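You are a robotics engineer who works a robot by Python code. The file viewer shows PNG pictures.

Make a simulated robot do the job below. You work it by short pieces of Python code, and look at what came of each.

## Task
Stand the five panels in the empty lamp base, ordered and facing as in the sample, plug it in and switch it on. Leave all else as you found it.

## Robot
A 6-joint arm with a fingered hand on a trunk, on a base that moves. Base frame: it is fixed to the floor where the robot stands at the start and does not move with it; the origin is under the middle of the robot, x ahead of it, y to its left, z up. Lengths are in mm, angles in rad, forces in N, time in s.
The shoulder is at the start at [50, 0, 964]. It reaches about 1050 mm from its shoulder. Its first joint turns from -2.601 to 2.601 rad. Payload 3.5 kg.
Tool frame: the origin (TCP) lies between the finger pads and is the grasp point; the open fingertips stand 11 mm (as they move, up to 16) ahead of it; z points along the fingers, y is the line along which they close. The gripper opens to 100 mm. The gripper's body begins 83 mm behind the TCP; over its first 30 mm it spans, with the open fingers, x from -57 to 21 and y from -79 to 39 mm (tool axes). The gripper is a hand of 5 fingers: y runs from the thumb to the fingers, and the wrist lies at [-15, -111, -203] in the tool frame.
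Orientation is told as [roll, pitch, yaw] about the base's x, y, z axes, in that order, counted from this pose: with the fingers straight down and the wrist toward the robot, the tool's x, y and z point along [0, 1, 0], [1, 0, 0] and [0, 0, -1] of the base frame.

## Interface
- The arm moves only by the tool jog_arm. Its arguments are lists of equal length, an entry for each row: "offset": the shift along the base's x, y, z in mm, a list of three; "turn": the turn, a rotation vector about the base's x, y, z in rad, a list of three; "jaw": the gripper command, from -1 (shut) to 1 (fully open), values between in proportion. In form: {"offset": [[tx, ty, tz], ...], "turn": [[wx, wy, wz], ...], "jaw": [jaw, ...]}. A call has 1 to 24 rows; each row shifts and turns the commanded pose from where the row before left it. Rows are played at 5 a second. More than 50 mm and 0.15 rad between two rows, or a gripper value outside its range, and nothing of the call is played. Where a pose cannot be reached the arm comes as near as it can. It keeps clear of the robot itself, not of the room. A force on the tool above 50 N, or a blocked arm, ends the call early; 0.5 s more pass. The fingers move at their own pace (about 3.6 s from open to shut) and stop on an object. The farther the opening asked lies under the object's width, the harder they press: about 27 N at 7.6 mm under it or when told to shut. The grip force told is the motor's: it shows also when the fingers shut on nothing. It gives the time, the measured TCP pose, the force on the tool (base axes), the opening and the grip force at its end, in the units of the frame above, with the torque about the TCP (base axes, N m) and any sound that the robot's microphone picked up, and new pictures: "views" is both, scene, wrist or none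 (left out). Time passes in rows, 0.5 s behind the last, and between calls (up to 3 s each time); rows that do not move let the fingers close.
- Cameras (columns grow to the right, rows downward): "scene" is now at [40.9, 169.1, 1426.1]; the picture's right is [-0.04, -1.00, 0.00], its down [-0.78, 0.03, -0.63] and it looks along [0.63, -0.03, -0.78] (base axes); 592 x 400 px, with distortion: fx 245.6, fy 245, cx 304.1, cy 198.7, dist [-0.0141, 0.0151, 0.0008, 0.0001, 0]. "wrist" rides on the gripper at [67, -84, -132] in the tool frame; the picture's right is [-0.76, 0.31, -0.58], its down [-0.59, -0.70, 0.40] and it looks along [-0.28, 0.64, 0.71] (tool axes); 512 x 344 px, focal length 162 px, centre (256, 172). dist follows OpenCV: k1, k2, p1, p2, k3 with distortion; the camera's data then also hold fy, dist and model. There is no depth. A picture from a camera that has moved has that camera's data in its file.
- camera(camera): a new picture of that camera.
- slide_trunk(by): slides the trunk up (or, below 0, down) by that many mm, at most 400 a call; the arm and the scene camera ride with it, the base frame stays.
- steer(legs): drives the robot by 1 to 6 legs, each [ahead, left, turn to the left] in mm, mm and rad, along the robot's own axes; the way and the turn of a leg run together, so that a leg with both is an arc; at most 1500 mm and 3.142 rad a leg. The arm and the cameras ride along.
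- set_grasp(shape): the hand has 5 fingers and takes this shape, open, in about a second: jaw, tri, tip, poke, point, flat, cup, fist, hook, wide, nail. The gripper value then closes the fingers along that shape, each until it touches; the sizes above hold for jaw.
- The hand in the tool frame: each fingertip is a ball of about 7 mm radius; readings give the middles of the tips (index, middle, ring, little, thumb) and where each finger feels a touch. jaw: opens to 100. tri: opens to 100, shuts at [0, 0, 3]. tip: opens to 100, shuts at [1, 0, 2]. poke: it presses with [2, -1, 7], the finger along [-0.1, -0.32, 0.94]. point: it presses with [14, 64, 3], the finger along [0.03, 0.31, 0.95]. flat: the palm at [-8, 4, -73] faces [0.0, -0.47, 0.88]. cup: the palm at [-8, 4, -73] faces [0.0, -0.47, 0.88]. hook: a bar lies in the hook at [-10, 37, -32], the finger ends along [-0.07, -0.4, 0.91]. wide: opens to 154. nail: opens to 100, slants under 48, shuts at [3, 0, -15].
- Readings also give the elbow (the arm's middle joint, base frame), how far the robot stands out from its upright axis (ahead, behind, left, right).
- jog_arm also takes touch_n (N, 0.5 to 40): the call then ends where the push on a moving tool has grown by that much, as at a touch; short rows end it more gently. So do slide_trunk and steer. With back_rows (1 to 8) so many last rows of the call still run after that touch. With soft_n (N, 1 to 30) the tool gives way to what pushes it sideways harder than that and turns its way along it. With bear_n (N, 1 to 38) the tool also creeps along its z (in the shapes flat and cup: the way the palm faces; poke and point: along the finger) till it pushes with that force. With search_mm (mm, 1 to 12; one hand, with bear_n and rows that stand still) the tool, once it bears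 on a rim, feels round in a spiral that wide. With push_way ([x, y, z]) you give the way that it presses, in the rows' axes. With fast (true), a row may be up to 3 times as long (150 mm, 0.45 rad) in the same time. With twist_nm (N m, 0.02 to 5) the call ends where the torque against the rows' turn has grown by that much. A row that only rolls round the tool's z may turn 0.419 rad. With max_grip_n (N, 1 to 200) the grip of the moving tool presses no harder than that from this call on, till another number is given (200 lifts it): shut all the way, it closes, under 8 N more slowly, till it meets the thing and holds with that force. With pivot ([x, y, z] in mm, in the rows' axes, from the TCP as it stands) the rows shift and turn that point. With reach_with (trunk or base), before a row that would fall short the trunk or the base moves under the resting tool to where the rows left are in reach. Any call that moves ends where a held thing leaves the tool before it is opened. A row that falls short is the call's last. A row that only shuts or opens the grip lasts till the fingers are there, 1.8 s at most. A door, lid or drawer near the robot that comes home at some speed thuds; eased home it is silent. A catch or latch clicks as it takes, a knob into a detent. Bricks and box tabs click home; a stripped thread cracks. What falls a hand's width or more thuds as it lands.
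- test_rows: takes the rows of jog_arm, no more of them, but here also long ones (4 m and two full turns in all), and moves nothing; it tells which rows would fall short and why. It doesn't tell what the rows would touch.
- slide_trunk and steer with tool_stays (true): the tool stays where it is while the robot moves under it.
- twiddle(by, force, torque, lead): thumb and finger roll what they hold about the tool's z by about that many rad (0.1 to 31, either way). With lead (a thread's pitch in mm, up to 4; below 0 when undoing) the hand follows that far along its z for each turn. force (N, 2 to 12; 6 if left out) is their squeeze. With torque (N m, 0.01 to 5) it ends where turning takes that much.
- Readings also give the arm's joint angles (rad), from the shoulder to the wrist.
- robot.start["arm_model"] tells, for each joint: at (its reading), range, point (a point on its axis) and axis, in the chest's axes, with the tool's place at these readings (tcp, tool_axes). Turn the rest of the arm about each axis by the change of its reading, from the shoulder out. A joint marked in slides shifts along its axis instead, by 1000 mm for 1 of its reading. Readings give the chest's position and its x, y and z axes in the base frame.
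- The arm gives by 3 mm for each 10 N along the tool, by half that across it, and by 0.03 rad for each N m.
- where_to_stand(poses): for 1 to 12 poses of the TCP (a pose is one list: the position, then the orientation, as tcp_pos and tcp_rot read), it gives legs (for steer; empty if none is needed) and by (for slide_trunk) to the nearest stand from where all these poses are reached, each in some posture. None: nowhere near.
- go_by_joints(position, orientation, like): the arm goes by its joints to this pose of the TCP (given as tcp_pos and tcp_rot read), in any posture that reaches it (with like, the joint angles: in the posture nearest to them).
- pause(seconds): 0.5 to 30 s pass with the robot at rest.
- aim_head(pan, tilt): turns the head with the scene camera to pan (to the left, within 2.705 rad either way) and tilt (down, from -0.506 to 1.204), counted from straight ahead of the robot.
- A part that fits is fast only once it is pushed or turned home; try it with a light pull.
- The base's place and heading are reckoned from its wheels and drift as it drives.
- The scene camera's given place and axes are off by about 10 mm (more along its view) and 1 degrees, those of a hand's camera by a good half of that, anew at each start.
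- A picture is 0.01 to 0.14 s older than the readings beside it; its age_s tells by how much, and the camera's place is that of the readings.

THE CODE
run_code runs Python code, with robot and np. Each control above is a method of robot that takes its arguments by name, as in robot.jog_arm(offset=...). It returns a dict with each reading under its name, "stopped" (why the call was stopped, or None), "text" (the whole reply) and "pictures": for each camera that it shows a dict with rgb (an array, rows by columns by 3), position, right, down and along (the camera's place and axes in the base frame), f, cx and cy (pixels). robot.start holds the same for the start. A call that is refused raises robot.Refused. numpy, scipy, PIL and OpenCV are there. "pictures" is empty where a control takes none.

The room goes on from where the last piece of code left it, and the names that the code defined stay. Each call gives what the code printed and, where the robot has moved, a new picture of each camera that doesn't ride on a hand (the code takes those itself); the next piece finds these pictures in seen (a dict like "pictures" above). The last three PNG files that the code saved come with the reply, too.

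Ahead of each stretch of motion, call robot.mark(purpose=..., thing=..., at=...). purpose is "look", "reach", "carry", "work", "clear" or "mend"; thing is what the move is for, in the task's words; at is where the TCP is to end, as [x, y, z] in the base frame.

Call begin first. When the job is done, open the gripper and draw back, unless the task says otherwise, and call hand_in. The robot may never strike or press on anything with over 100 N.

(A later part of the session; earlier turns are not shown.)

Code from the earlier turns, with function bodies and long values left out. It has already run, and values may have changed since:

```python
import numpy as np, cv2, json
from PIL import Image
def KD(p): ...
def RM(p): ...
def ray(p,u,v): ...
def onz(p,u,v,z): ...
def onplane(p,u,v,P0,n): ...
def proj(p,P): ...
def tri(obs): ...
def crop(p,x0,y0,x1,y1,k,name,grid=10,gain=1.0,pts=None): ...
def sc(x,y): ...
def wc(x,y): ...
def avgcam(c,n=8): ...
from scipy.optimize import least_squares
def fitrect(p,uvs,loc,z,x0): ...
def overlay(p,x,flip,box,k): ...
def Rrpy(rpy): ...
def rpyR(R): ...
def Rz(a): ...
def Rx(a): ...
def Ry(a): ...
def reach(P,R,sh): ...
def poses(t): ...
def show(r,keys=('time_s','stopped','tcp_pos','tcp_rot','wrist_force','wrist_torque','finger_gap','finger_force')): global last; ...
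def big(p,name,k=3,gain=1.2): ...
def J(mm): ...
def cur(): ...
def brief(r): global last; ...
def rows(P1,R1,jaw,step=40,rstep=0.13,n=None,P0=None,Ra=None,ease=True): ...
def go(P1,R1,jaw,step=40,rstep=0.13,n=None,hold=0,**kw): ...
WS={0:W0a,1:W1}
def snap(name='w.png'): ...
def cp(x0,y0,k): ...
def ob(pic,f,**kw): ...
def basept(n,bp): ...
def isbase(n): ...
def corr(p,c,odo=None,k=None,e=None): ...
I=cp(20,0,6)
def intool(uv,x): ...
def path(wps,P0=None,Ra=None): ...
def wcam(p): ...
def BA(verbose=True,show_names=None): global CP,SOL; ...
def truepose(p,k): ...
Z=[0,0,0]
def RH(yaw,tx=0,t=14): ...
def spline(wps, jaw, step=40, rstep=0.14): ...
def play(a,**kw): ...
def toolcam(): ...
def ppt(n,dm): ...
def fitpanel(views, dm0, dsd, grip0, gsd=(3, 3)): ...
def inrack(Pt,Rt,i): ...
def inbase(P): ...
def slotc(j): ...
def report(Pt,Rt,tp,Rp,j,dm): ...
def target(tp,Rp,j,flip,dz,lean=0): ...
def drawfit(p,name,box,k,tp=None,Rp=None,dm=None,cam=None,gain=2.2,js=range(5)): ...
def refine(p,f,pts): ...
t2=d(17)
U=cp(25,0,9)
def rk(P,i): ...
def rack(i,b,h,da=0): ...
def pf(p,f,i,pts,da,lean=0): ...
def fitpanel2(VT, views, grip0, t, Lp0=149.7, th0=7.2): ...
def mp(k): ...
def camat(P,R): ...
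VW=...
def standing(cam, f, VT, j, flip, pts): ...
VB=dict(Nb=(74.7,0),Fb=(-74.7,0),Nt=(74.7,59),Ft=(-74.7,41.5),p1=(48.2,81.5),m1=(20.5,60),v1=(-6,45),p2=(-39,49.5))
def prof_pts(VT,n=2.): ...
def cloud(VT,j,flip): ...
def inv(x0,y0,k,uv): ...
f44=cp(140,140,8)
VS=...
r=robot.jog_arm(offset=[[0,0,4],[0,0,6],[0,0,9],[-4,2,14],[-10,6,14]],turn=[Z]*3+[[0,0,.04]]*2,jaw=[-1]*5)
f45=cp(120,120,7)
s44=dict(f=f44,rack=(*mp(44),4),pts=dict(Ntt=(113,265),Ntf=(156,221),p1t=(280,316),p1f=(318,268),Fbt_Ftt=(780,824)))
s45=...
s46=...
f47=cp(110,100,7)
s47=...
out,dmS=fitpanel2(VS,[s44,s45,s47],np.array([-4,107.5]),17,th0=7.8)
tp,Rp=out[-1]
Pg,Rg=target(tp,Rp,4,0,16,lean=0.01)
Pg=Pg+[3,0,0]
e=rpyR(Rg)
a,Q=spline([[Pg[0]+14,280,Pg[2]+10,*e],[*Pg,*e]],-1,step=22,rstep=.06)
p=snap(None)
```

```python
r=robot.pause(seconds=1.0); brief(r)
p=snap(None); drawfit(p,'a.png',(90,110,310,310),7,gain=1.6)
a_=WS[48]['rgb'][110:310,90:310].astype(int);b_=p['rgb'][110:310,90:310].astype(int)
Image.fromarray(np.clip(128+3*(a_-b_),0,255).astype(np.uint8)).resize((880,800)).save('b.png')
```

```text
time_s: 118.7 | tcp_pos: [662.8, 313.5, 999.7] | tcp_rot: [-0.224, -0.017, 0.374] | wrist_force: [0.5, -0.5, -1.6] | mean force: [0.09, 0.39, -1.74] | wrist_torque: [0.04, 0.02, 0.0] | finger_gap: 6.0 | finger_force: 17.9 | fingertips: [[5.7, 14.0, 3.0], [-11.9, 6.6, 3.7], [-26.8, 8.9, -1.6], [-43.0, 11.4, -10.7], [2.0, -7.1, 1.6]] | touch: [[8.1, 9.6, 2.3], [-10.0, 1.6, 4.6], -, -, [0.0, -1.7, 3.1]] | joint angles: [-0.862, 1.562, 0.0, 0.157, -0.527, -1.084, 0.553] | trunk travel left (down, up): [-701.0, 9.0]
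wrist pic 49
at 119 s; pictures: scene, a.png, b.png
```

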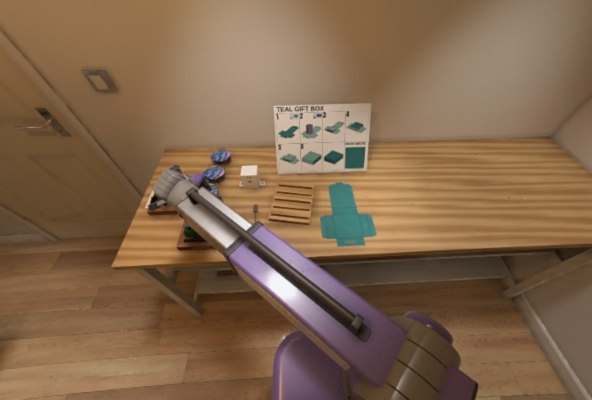

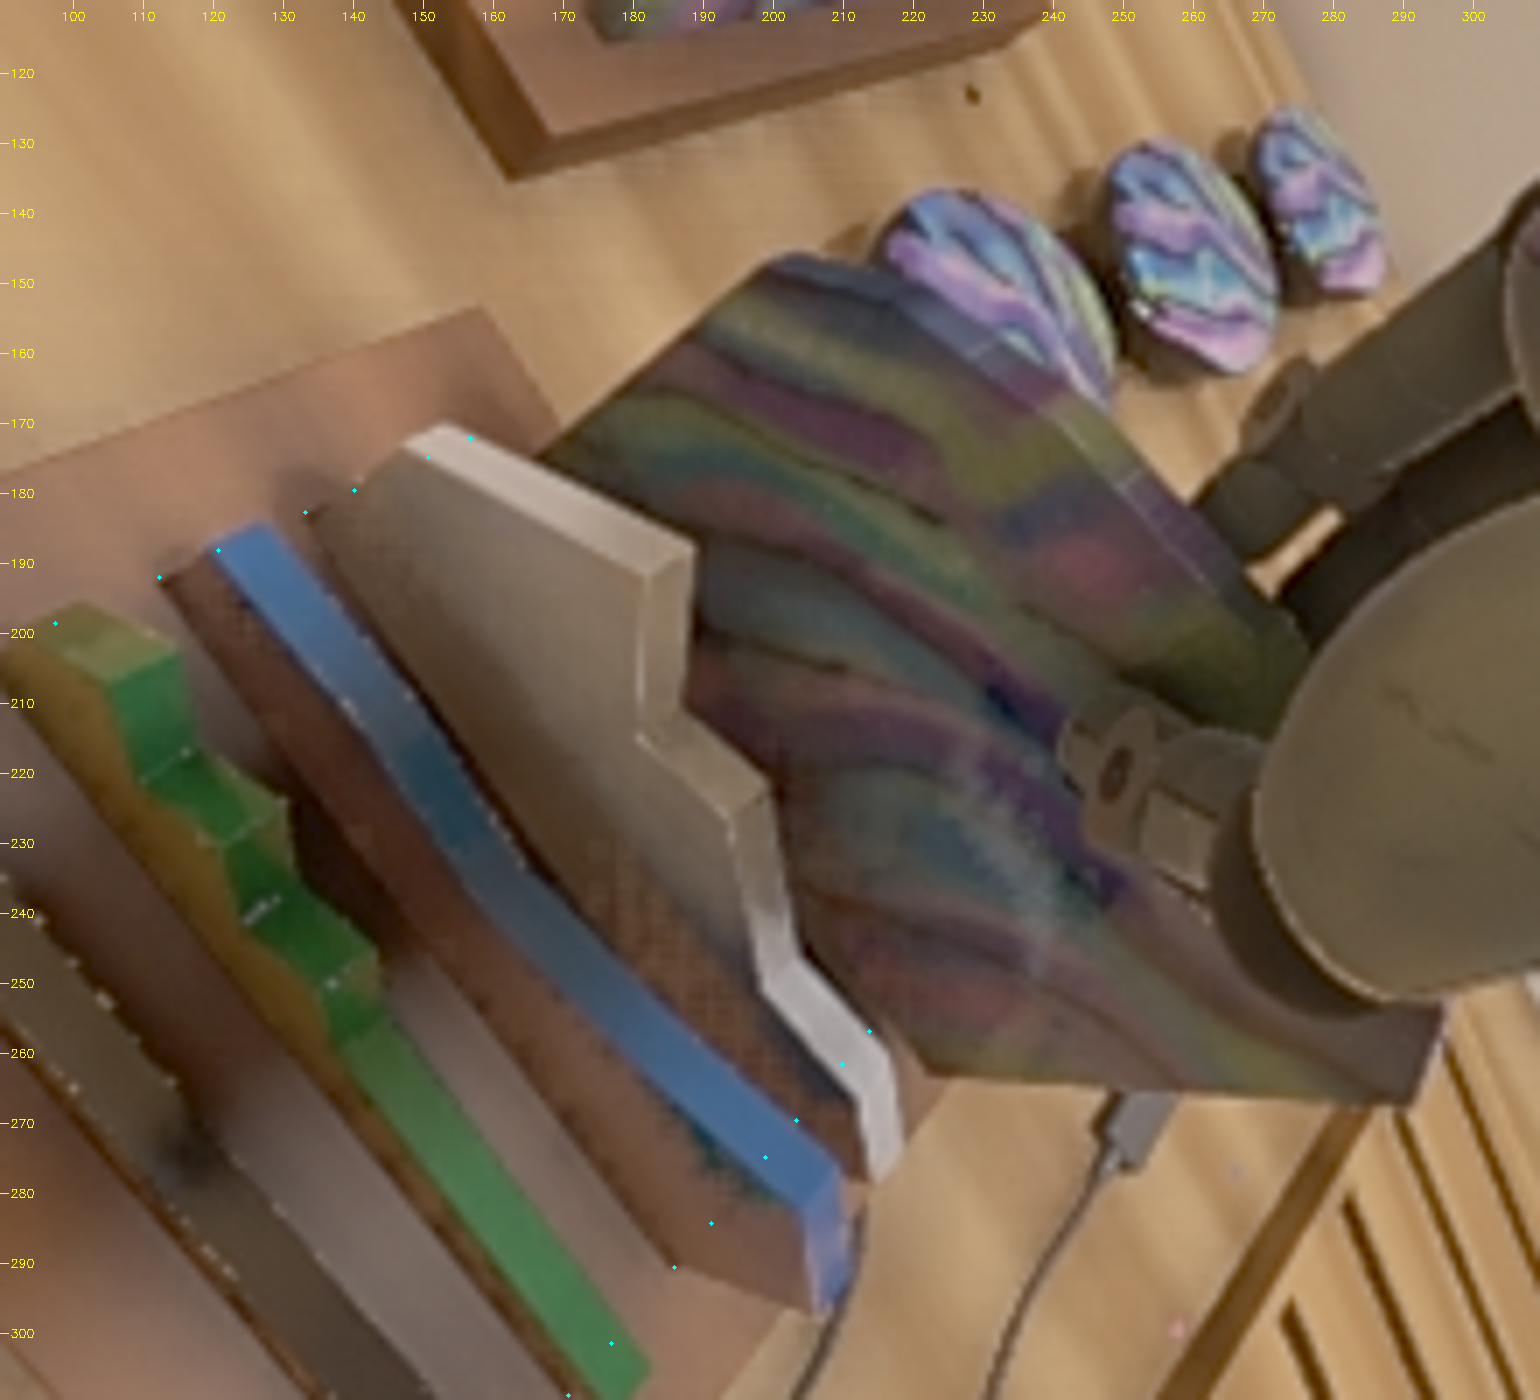

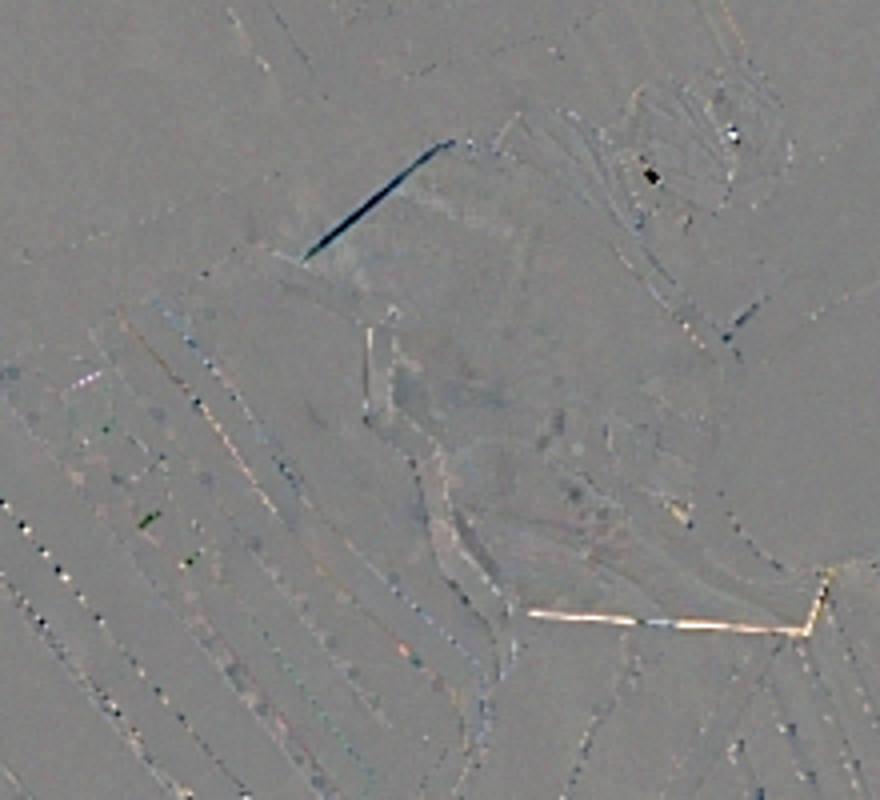

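```python
f49=cp(90,110,7)
s47['pts'].pop('Ntf',None); s47['pts']['Ntt']=(622,308)
s49=dict(f=f49,y=2,pts=dict(Fbt=(929,1075),Ftt=(1412,1107),Ntt=(762,264),Nbt_Ntt=(548,448),Nbt_Fbt=(880,1012),p1t=(885,305)))
out,dmS=fitpanel2(VS,[s44,s45,s46,s47,s49],np.array([-4,107.5]),17,th0=7.8)
tp,Rp=out[-1]
P,R=refine(WS[49],f49,dict(b_BL=(481,305),s3Lf=(301,516),s2Lf=(155,581),s2Rf=(673,1269),pink=(1177,1329),plugback=(1114,1155)))
report(P,R,tp,Rp,4,dmS)
cw=camat(P,R)
standing(cw,f49,VW,3,1,dict(Ftr=(401,446),Ftb=(445,422),p3r=(647,574),p3b=(698,546),v2r=(637,738),v2b=(684,706),p2r=(727,817),p2b=(770,778),v1r=(762,992),v1b=(800,955),Ntr=(875,1188),Ntb=(905,1143)))
standing(cw,f49,VB,2,1,dict(Ftr=(209,548),Ftb=(262,521),p1r=(803,1209),p1b=(838,1163),Ntr=(819,1319),Ntb=(852,1264)))
Pg,Rg=target(tp,Rp,4,0,3.5,lean=0.01); print(Pg,rpyR(Rg))
r=robot.jog_arm(**rows(Pg,Rg,-1,n=4,P0=P,Ra=R)); brief(r)
p=snap(None); crop(p,100,120,310,310,8,'a.png',gain=1.8)
```

```text
L,th,grip [149.119   7.788  -5.933 109.375] V [ 74.7   0.  -74.7  -0.   74.7  91.9 -74.7 118.6  59.7 110.6  38.5 124.5  10.  133.  -29.  137.  -57.4 132.1] rms 0.63 []
 t [ 52.607   1.489 156.109] rot deg [0.433 0.2   0.13 ] sd [0.57 0.9  1.32] [0.63 0.25 0.29]
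 t [ 38.587  -1.477 104.71 ] rot deg [ 1.909 -0.043  0.316] sd [0.56 0.88 0.82] [0.57 0.27 0.29]
 t [ 22.826   5.215 109.396] rot deg [-1.771 -7.363 30.267] sd [0.37 0.42 0.71] [0.27 0.27 0.29]
 t [ 31.112   1.457 107.887] rot deg [ 0.717 -4.202 21.884] sd [0.33 0.39 0.75] [0.26 0.26 0.28]
 t [ 23.861   0.696 110.119] rot deg [ 0.418 -7.41  22.452] sd [0.36 0.62 0.75] [0.32 0.28 0.36]
refine [ 0.632 -0.827 -0.593  0.002 -0.    -0.002] rms px 0.17
  end 1 [10.326 65.853 11.503]
  end -1 [  4.756 -82.96   19.26 ]
  up [-0.004  0.052  0.999]
slot 4 depth 10.8+-0.7 roll -0.4+-0.2 lean -0.1+-0.4 rms 0.68
slot 3 depth 12.2+-0.6 roll -0.4+-0.5 lean 0.2+-0.5 rms 0.74
[657.636 315.156 987.1  ] [-0.168 -0.023  0.408]
time_s: 119.8 | tcp_pos: [656.3, 315.8, 987.4] | tcp_rot: [-0.173, -0.024, 0.405] | wrist_force: [0.0, 0.2, -1.7] | wrist_torque: [0.01, -0.05, 0.0] | finger_gap: 6.2 | finger_force: 18.2 | fingertips: [[5.7, 14.0, 3.0], [-11.9, 6.6, 3.7], [-26.8, 8.9, -1.6], [-43.0, 11.4, -10.7], [2.0, -7.1, 1.6]] | touch: [[7.3, 8.5, 1.2], [-10.4, 2.2, 3.8], -, -, [-0.5, -3.4, 2.8]] | joint angles: [-0.855, 1.543, 0.0, 0.147, -0.48, -1.023, 0.536] | joints allow a turn about the tool's z of: [1.745, -1.92] | trunk travel left (down, up): [-701.0, 9.0]
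wrist pic 50
at 120 s; pictures: scene, a.png
```

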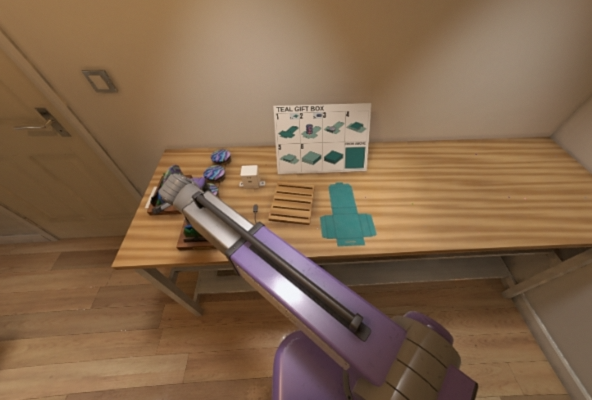

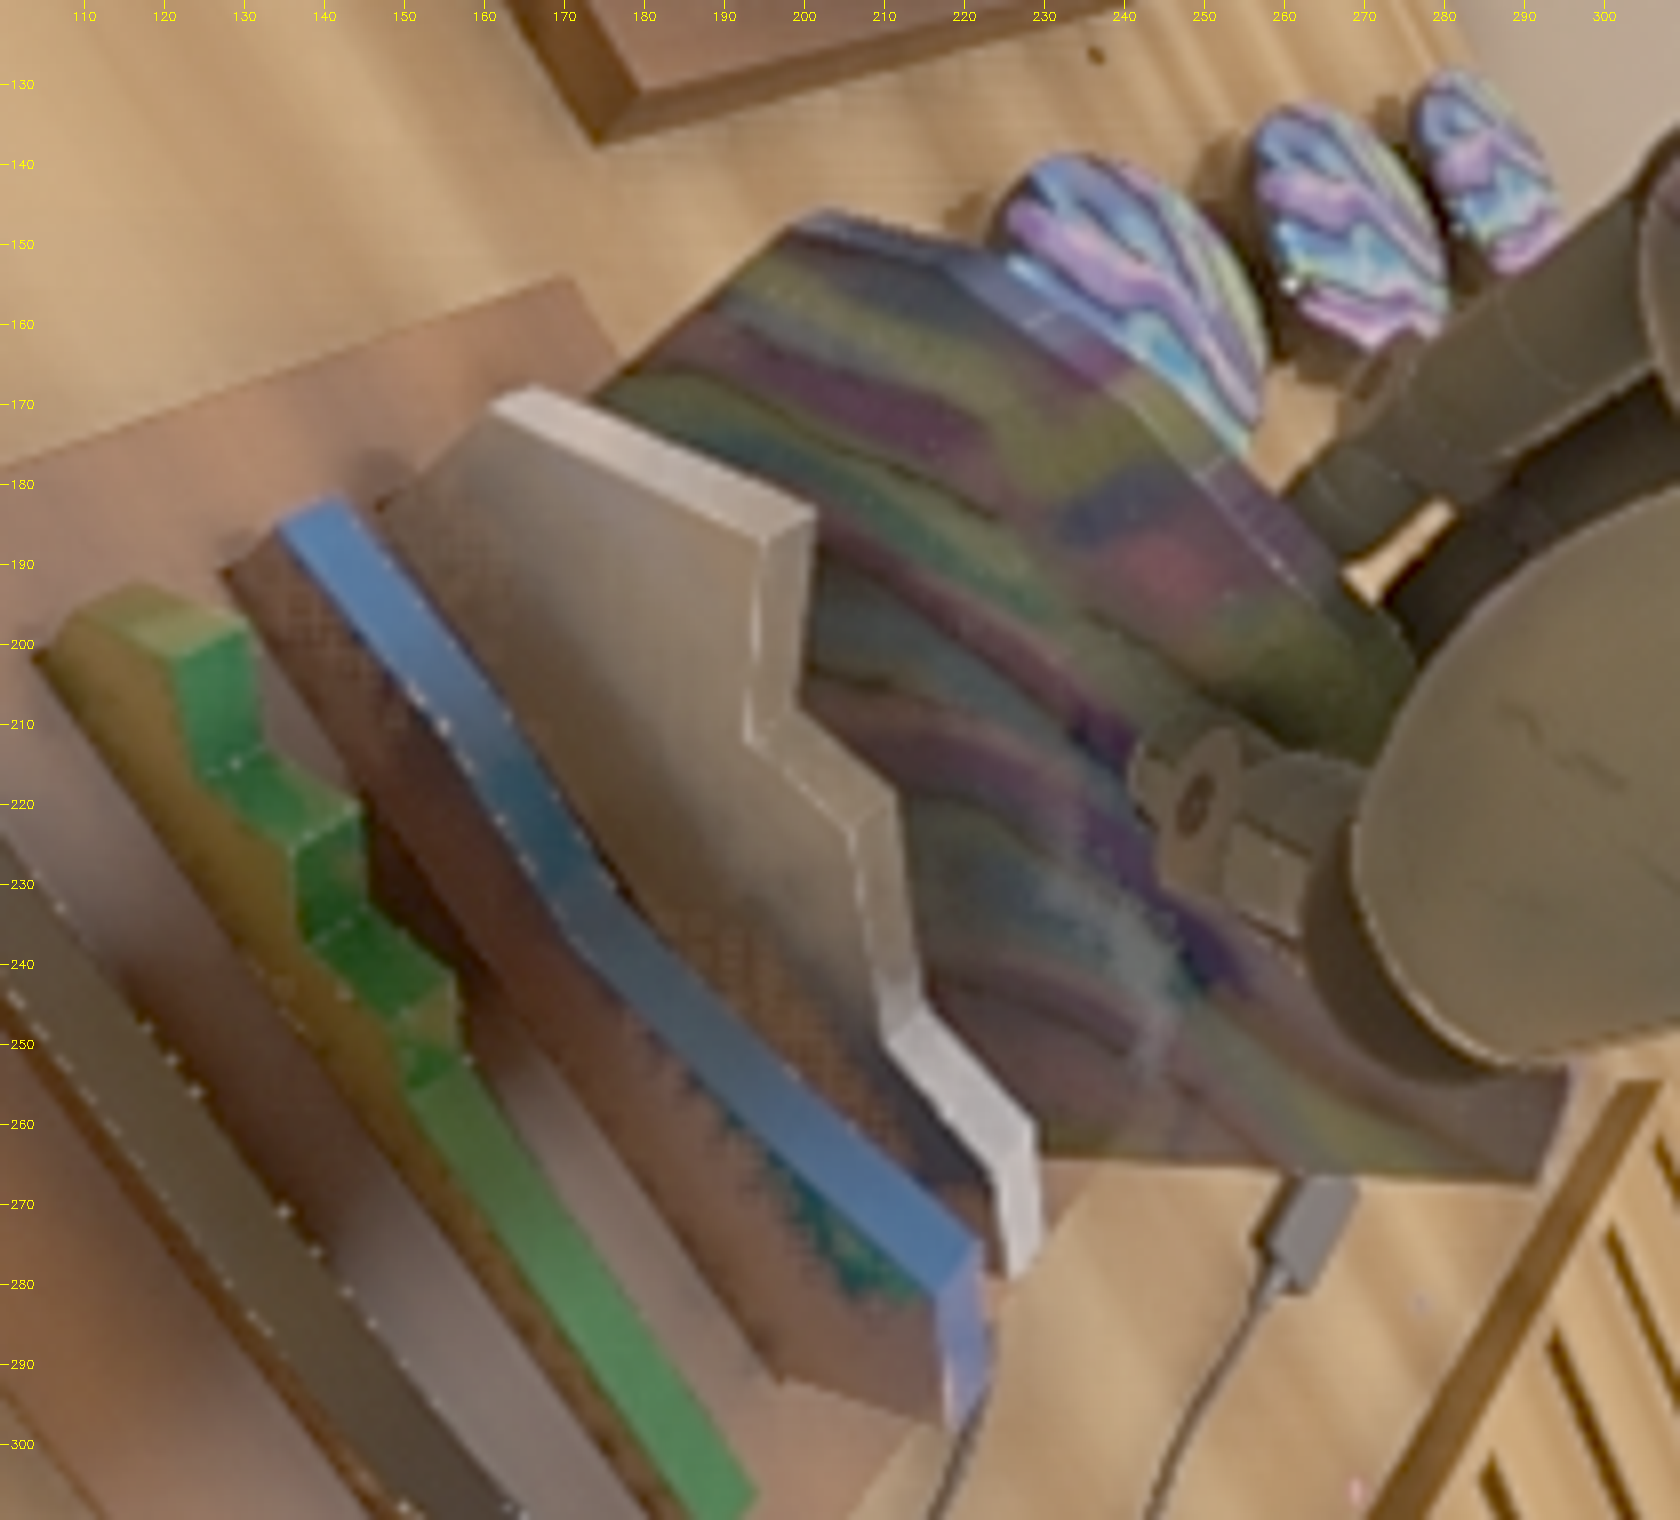

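```python
from scipy.ndimage import map_coordinates, gaussian_filter
def edgepts(p,a,b,n=8,w=3.):
    im=p['rgb'].astype(float).mean(2); a=np.array(a);b=np.array(b); e=(b-a)/np.linalg.norm(b-a); nn=np.array([-e[1],e[0]]); ts=np.arange(-w,w+.01,.1); o=[]
    for s_ in np.linspace(0,1,n):
        c=a+(b-a)*s_; pr=np.mean([map_coordinates(im,((c+e*k)[None]+ts[:,None]*nn).T[::-1],order=3) for k in (-1.5,-.5,.5,1.5)],0)
        g=np.abs(np.gradient(pr)); g=np.clip(g-.5*g.max(),0,None); o.append(c+nn*(g@ts)/g.sum())
    return np.array(o)
f50=cp(100,120,8); ident=lambda x,y:(x,y)
def view(k,f,pts,edges,**kw):
    d_={n:f(*q) for n,q in pts.items()}
    for n,(a,b,m) in edges.items():
        for i,q in enumerate(edgepts(WS[k],f(*a),f(*b),m)): d_[f'{n}_{i}']=tuple(q)
    return dict(f=ident,pts=d_,**kw)
s47e=view(47,f47,dict(Ftt=(1252,1169)),dict(Nbt_Ntt=((385,483),(595,326),4),Nbt_Fbt=((385,535),(600,878),3),Nbt_Fbt_b=((690,1020),(740,1100),2),Fbt_Ftt=((850,1133),(1080,1154),3)),y=2)
s49e=view(49,f49,dict(Fbt=(929,1075),Ftt=(1412,1107),Ntt=(762,264),Nbt_Fbt=(880,1012),p1t=(885,305)),dict(Nbt_Ntt=((580,420),(745,278),4),Fbt_Ftt=((970,1078),(1070,1085),2),Fbt_Ftt_b=((1210,1094),(1310,1101),2)),y=2)
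s50e=view(50,f50,dict(Ftt=(1538,1188),Ntt=(793,227),p1t=(937,272)),dict(Nbt_Ntt=((640,352),(775,240),4),Fbt_Ftt=((1120,1163),(1260,1171),2),Fbt_Ftt_b=((1380,1178),(1505,1186),2)),y=2)
out,dmS=fitpanel2(VS,[s44,s45,s46,s47e,s49e,s50e],np.array([-4,107.5]),17,th0=7.8)
tp,Rp=out[-1]
P,R=refine(WS[50],f50,dict(b_BL=(566,273),s3Lf=(370,508),s2Lf=(214,574),s1Lf=(27,659),s2Rf=(781,1388),pink=(1357,1490),plugback=(1277,1277)))
report(P,R,tp,Rp,4,dmS); report(P,R,*out[-2],4,dmS)
```

```text
L,th,grip [149.116   7.866  -5.561 109.185] V [ 74.7  -0.  -74.7  -0.   74.7  91.7 -74.7 118.4  59.6 110.6  38.5 124.5  10.  133.  -29.  137.  -57.4 132. ] rms 0.58 [((4, 'Nbt_Fbt'), np.float64(2.1))]
 t [ 52.624   1.535 156.232] rot deg [0.449 0.192 0.154] sd [0.57 0.9  1.31] [0.63 0.25 0.29]
 t [ 38.532  -1.401 104.688] rot deg [ 1.889 -0.07   0.333] sd [0.56 0.88 0.8 ] [0.57 0.28 0.29]
 t [ 22.826   5.195 109.223] rot deg [-1.755 -7.317 30.224] sd [0.37 0.42 0.7 ] [0.27 0.27 0.3 ]
 t [ 31.418   1.172 107.341] rot deg [ 0.9   -3.965 21.795] sd [0.32 0.33 0.77] [0.27 0.34 0.26]
 t [ 24.096   0.892 109.778] rot deg [ 0.273 -7.13  22.233] sd [0.32 0.52 0.72] [0.26 0.27 0.35]
 t [ 23.534   0.603 109.469] rot deg [ 0.364 -7.252 22.061] sd [0.58 0.73 0.73] [0.41 0.38 0.38]
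refine [ 1.291 -1.024 -0.568 -0.001 -0.002 -0.001] rms px 0.2
  end 1 [ 0.312 73.39   3.763]
  end -1 [  0.673 -75.725   4.048]
  up [0.004 0.002 1.   ]
  end 1 [ 0.629 73.966  3.544]
  end -1 [  0.532 -75.15    3.478]
  up [ 0.003 -0.     1.   ]
at 120 s; pictures: none, as the robot has not moved
```

```python
r=robot.jog_arm(offset=[[-.4,1.0,-1.5]]+[[0,0,-1.5]]*4,turn=[Z]*5,jaw=[-1]*5,touch_n=3.5); brief(r)
p=snap(None); crop(p,100,120,310,310,8,'a.png',gain=1.8); report(*cur(),tp,Rp,4,dmS)
```

```text
time_s: 121.9 | tcp_pos: [655.6, 316.3, 980.8] | tcp_rot: [-0.173, -0.024, 0.405] | wrist_force: [0.2, -1.2, -1.5] | wrist_torque: [0.01, -0.02, -0.01] | finger_gap: 6.2 | finger_force: 18.0 | fingertips: [[5.7, 14.0, 3.0], [-11.9, 6.6, 3.7], [-26.8, 8.9, -1.6], [-43.0, 11.4, -10.7], [2.0, -7.1, 1.6]] | touch: [[8.8, 9.5, 2.5], [-10.4, 2.4, 4.3], -, -, [-0.3, -3.0, 3.2]] | joint angles: [-0.855, 1.532, 0.0, 0.147, -0.483, -1.014, 0.543] | joints allow a turn about the tool's z of: [1.745, -2.618] | trunk travel left (down, up): [-701.0, 9.0]
wrist pic 51
  end 1 [-1.947 75.051 -2.2  ]
  end -1 [ -1.439 -74.064  -2.049]
  up [0.006 0.001 1.   ]
at 122 s; pictures: scene, a.png
```

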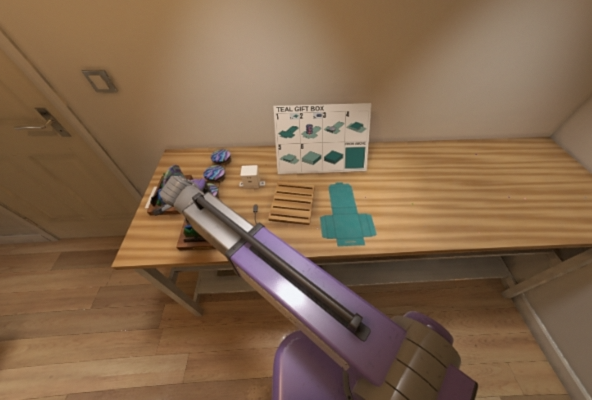

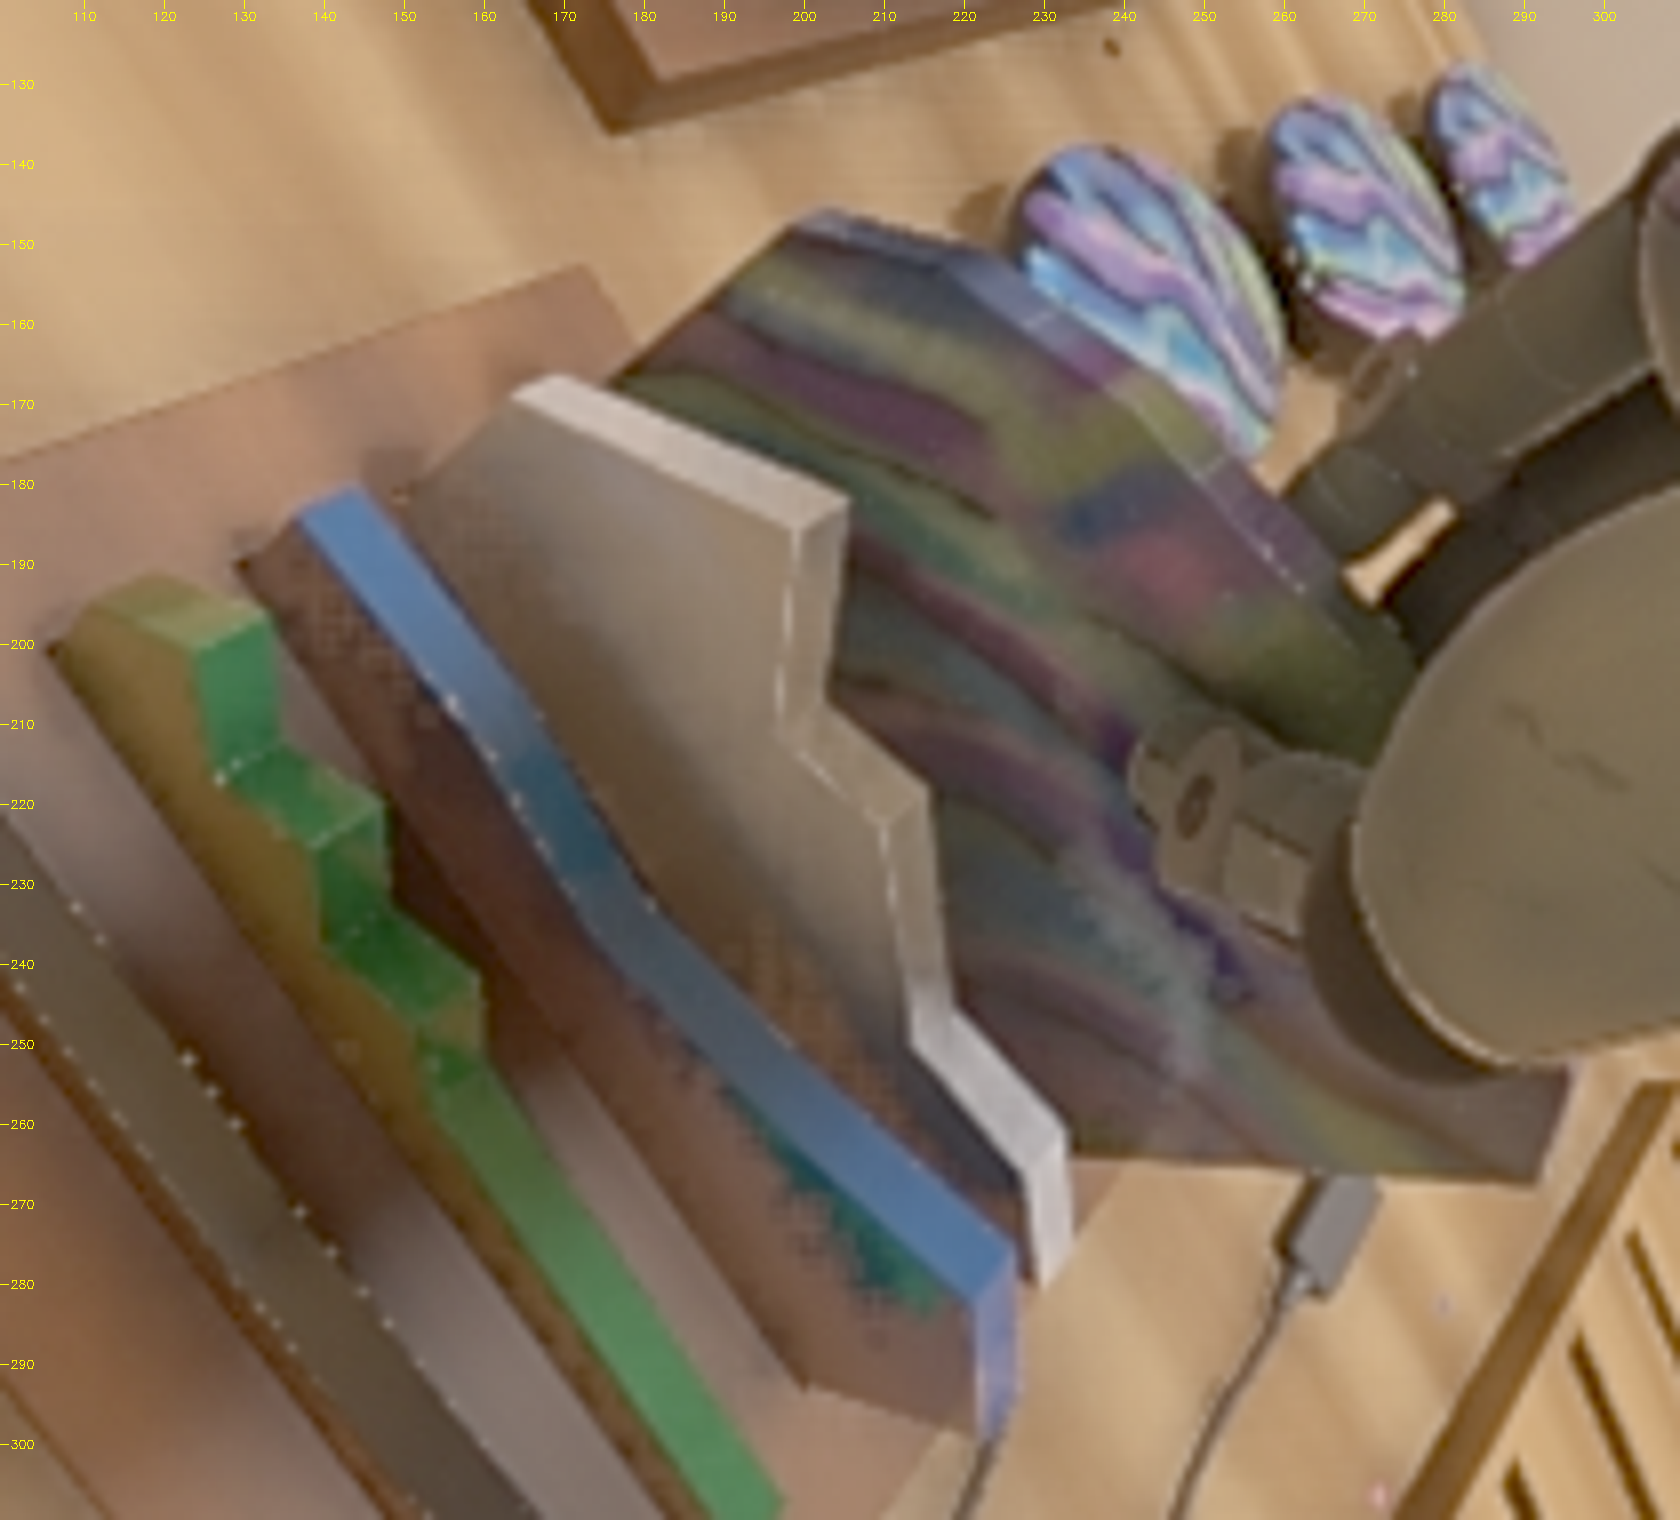

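```python
r=robot.jog_arm(offset=[[0,0,-2]]*3+[[0,0,-1.4]]*5,turn=[Z]*8,jaw=[-1]*8,touch_n=4.5); brief(r)
p=snap(None); crop(p,100,120,310,310,6,'a.png',gain=1.8); report(*cur(),tp,Rp,4,dmS)
crop(WS[5],155,85,205,135,18,'b.png',gain=1.5,grid=5); crop(WS[4],130,95,180,145,18,'c.png',gain=1.5,grid=5)
```

```text
time_s: 124.0 | tcp_pos: [656.7, 316.2, 972.3] | tcp_rot: [-0.173, -0.024, 0.405] | wrist_force: [0.1, 1.1, 1.3] | wrist_torque: [0.0, -0.01, 0.0] | finger_gap: 6.7 | finger_force: 18.2 | fingertips: [[6.4, 13.8, 2.4], [-11.9, 6.6, 3.7], [-26.8, 8.9, -1.6], [-43.0, 11.4, -10.7], [2.0, -7.1, 1.6]] | touch: [[7.9, 9.2, 1.8], [-9.9, 2.7, 4.1], -, -, [0.3, -3.1, 3.0]] | joint angles: [-0.857, 1.518, 0.0, 0.148, -0.489, -1.002, 0.552] | joints allow a turn about the tool's z of: [1.745, -2.443] | trunk travel left (down, up): [-701.0, 9.0] | stopped in row 8: the force on the tool changed by as much as was asked; the commanded pose now lies on the row's line, as far along as the tool got
wrist pic 52
  end 1 [ -0.849  74.931 -10.7  ]
  end -1 [ -0.341 -74.184 -10.549]
  up [0.006 0.001 1.   ]
at 124 s; pictures: scene, a.png, b.png, c.png
```

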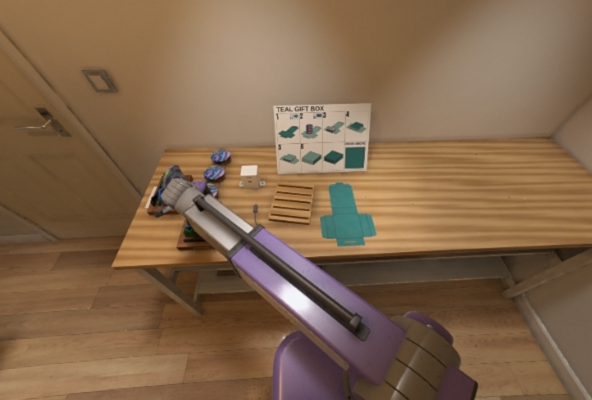

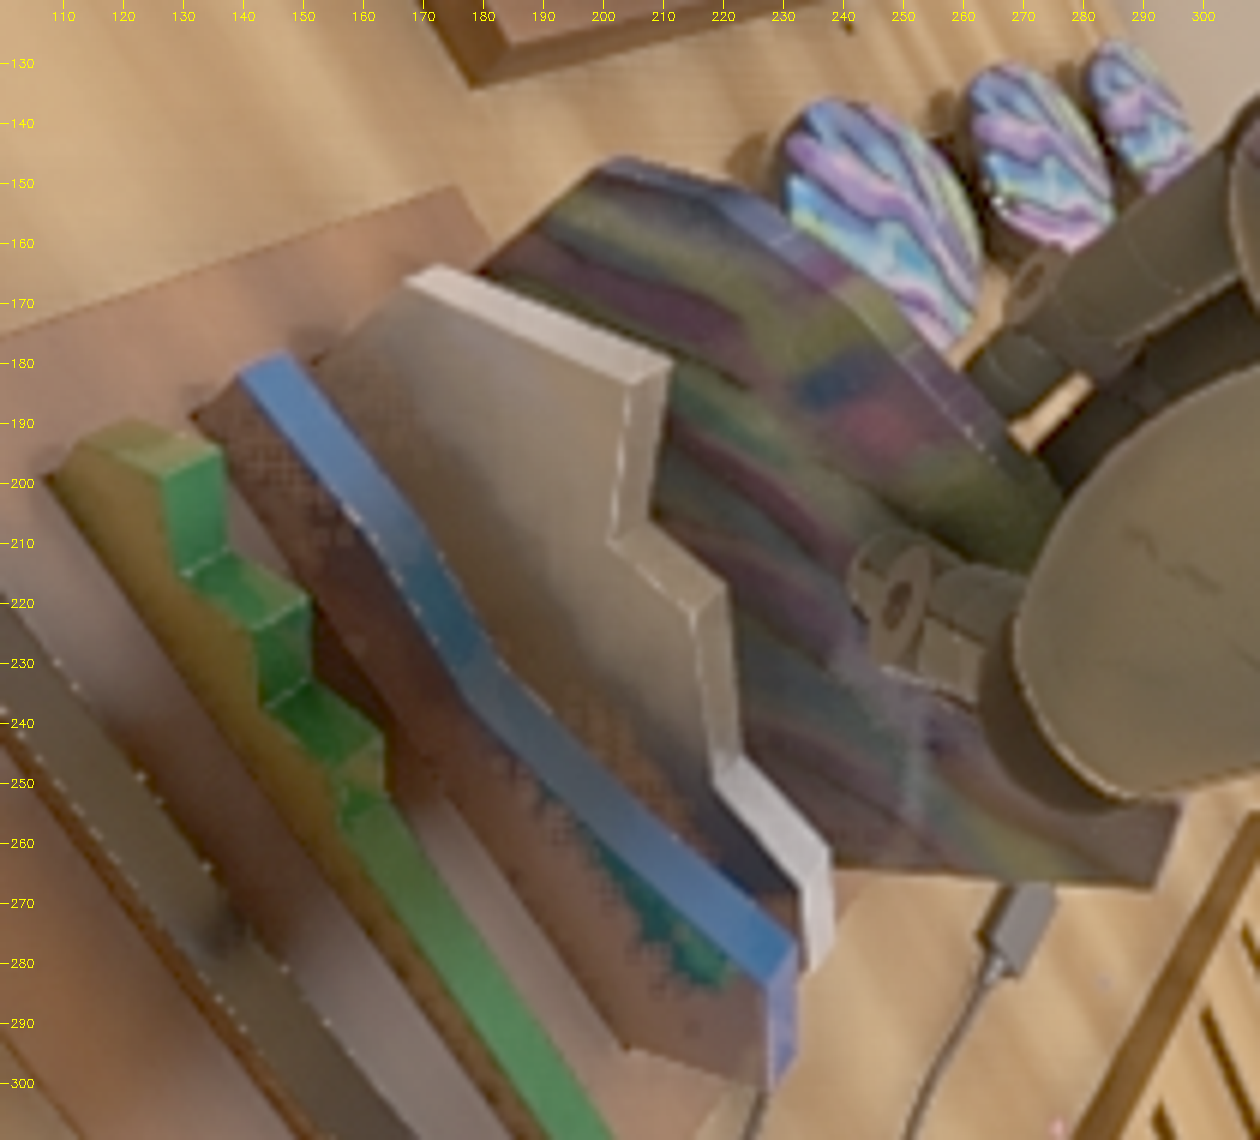

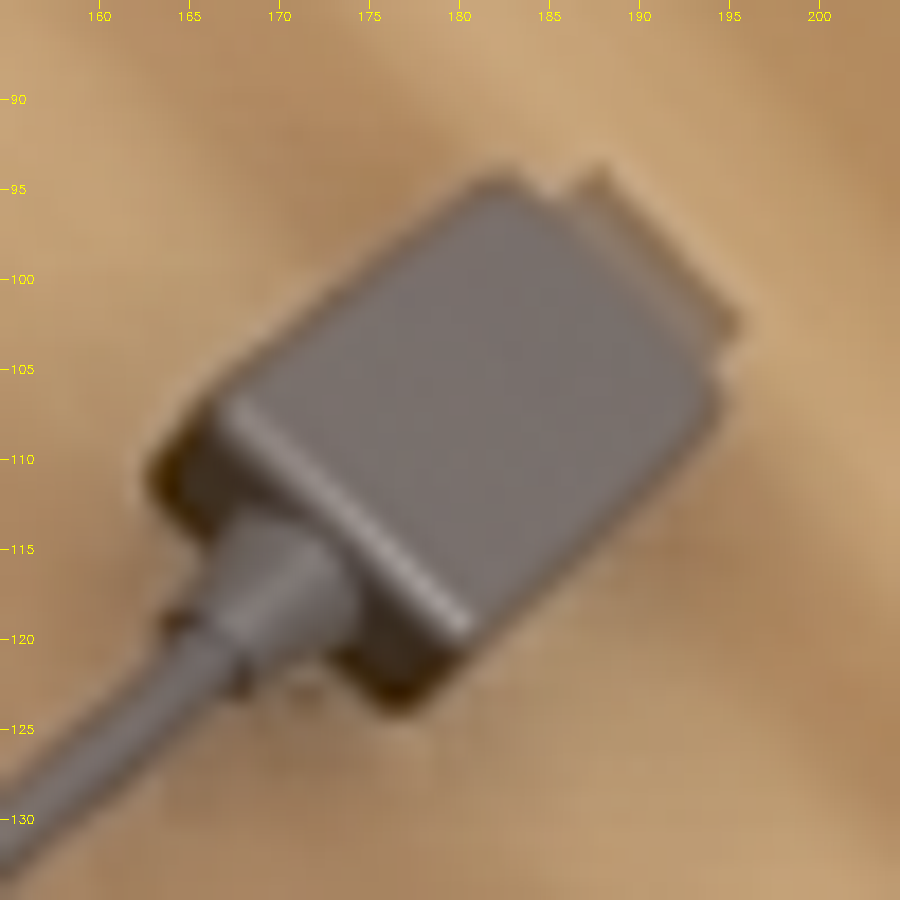

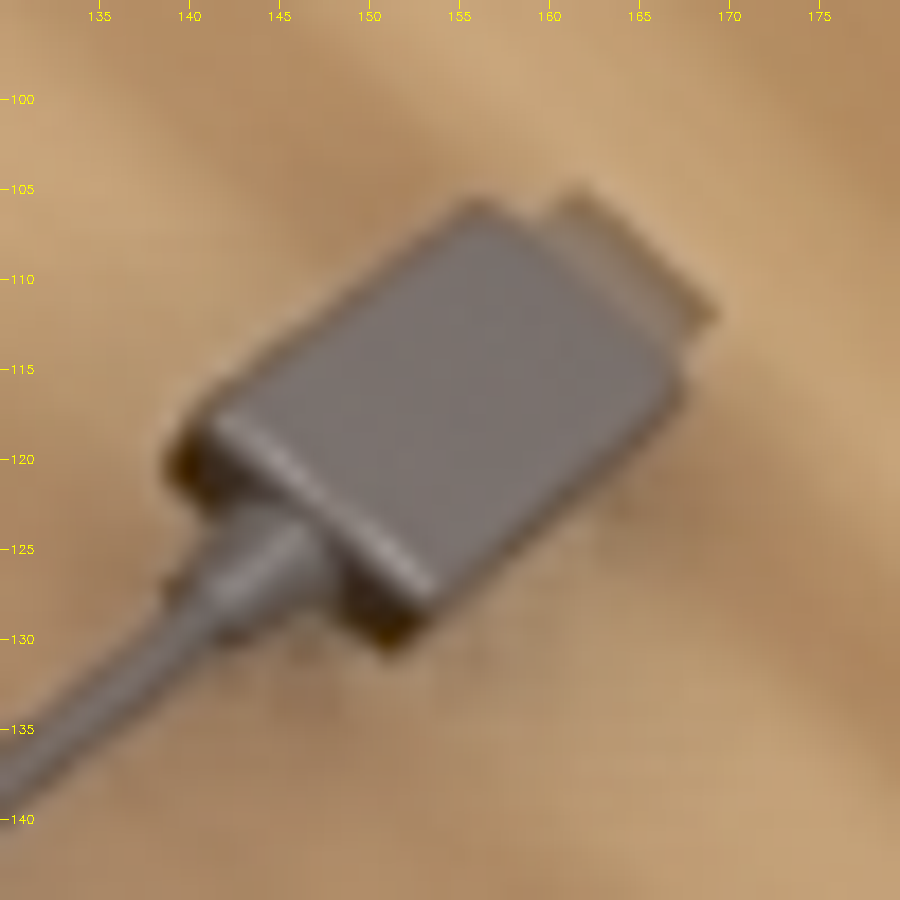

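```python
p5=cp(155,85,18);p4=cp(130,95,18)
cw50=camat(P,R)
obsP=[(CP['w5'],p5,dict(BLt=(213,400),BRt=(473,645),FLt=(505,165),FRt=(735,400),BRb=(400,724),BLb=(140,480),TLt=(603,163),TRt=(748,323))),
(CP['w4'],p4,dict(BLt=(200,415),BRt=(437,610),FLt=(483,190),FRt=(693,385),BRb=(392,665),BLb=(155,470),TLt=(583,182),TRt=(723,315))),
(cw50,f50,dict(BLt=(1265,1248),BRt=(1308,1292),FRt=(1362,1192))),
(wcam(WS[47]),f47,dict(BLt=(577,971),BRt=(617,1018),BLb=(563,975))),
(CP['w16'],wc,dict(TLt=(5,455),TRt=(63,485)))]
def plugpt(k,dm):
    Lb,Wb,Hb,Lt,Wt,Ht=dm; s_=1 if k[1]=='L' else -1; t=1 if k[2]=='t' else -1
    return np.array([Lb/2+Lt,s_*Wt/2,t*Ht/2] if k[0]=='T' else [Lb/2*(1 if k[0]=='F' else -1),s_*Wb/2,t*Hb/2])
def g(x): return np.r_[np.concatenate([(proj(c,[x[:3]+Rz(x[3])@plugpt(k,x[4:]) for k in pts])-[f(*q) for q in pts.values()]).ravel()/.6 for c,f,pts in obsP]),(x[9]-4.5)/.5]
r_=least_squares(g,[726,152,848,0,28,17,9,12,12,4.5]); xp=r_.x; print(xp,r_.fun.std())
# port
for c,f,q in [(CP['w16'],U,[(546,440),(528,481),(683,624),(699,582)]),(CP['w4'],I,[(1079,252),(1061,271),(1108,329),(1123,308)])]:
    print([onplane(c,*f(*a),SOL['port'],[1,0,0]).round(1).tolist() for a in q])
print(SOL['port'],SOL['tabRa'],SOL['tabLa'],SOL['screwL'],SOL['screwR'],SOL['sockTFL'],SOL['sockTFR'])
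print([onz(CP['w16'],*U(*a),843.5).round(1).tolist() for a in [(200,553),(430,738),(750,990)]])
print([onz(CP['w4'],*I(*a),843.5).round(1).tolist() for a in [(910,310),(1090,513)]])
```

```text
[728.597 152.737 846.082   0.019  28.667  16.669   9.036   8.667  11.24    4.291] 0.6689683610281909
[[841.2, 187.2, 895.1], [841.2, 187.4, 888.8], [841.2, 172.3, 888.9], [841.2, 172.7, 895.4]]
[[841.2, 186.4, 896.0], [841.2, 187.1, 888.9], [841.2, 172.7, 889.4], [841.2, 172.9, 896.3]]
[841.197 180.081 892.133] [859.521 123.091 846.237] [859.003 236.991 844.421] [870.234 227.433 846.85 ] [872.921 133.792 845.947] [842.453 214.003 927.762] [843.755 145.022 928.755]
[[841.3, 209.7, 843.5], [841.7, 187.7, 843.5], [843.0, 151.8, 843.5]]
[[844.6, 209.7, 843.5], [846.4, 150.0, 843.5]]
at 124 s; pictures: none, as the robot has not moved
```

```python
robot.mark(purpose='clear',thing='sky panel',at=[662,300,1030])
r=robot.jog_arm(offset=[Z,Z,Z,[0,0,12],[1,-2,26],[4,-14,20]],turn=[Z]*6,jaw=[J(30)]*6); brief(r)
assert not r['stopped'] and 'touch' not in r['text']
p=snap(None); crop(p,60,140,290,344,7,'b.png',gain=1.6)
robot.mark(purpose='reach',thing='plug',at=[720,153,850])
r=robot.steer(legs=[[0,100,0]],tool_stays=True); show(r)
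SH=np.array(r['chest position'] if 'chest position' in r else [80,-83,1203])+[50,-2,0]; print(SH)
p=snap(None); drawfit(p,'a.png',(60,140,290,344),7,gain=1.6)
```

```text
time_s: 126.8 | tcp_pos: [660.4, 299.4, 1029.8] | tcp_rot: [-0.173, -0.024, 0.405] | wrist_force: [-0.5, 0.1, 0.3] | wrist_torque: [0.02, -0.02, -0.01] | finger_gap: 30.5 | finger_force: 0.1 | fingertips: [[6.0, 22.3, 3.8], [-11.0, 21.9, 3.2], [-27.3, 23.4, -0.4], [-42.5, 23.7, -11.2], [0.0, -22.6, 3.1]] | joint angles: [-0.834, 1.611, 0.0, 0.138, -0.452, -1.073, 0.48] | joints allow a turn about the tool's z of: [1.745, -1.571] | trunk travel left (down, up): [-701.0, 9.0]
wrist pic 53
time_s: 129.3
tcp_pos: [661.0, 300.0, 1030.3]
tcp_rot: [-0.173, -0.024, 0.405]
wrist_force: [0.6, 0.1, -1.1]
wrist_torque: [-0.01, -0.01, 0.0]
finger_gap: 30.5
finger_force: 0.2
shape: jaw
fingertips: [[6.0, 22.3, 3.8], [-11.0, 21.9, 3.2], [-27.3, 23.4, -0.4], [-42.5, 23.7, -11.2], [0.0, -22.6, 3.1]]
joint angles: [-0.712, 1.618, 0.0, 0.07, -0.38, -1.03, 0.349]
elbow: [470.2, 207.5, 1225.9]
trunk travel left (down, up): [-701.0, 9.0]
robot x, y, heading: [82.0, -83.6, -0.003]
stands out: [639.0, 333.0, 451.0, 310.0]
chest position: [80.0, -83.4, 1206.4]
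chest axes: [[1.0, -0.0018, -0.0004], [0.0018, 1.0, -0.002], [0.0004, 0.002, 1.0]]
head pan, tilt: [-0.044, 0.888]
[ 130.   -85.4 1206.4]
wrist pic 54
at 129 s; pictures: scene, b.png, a.png
```

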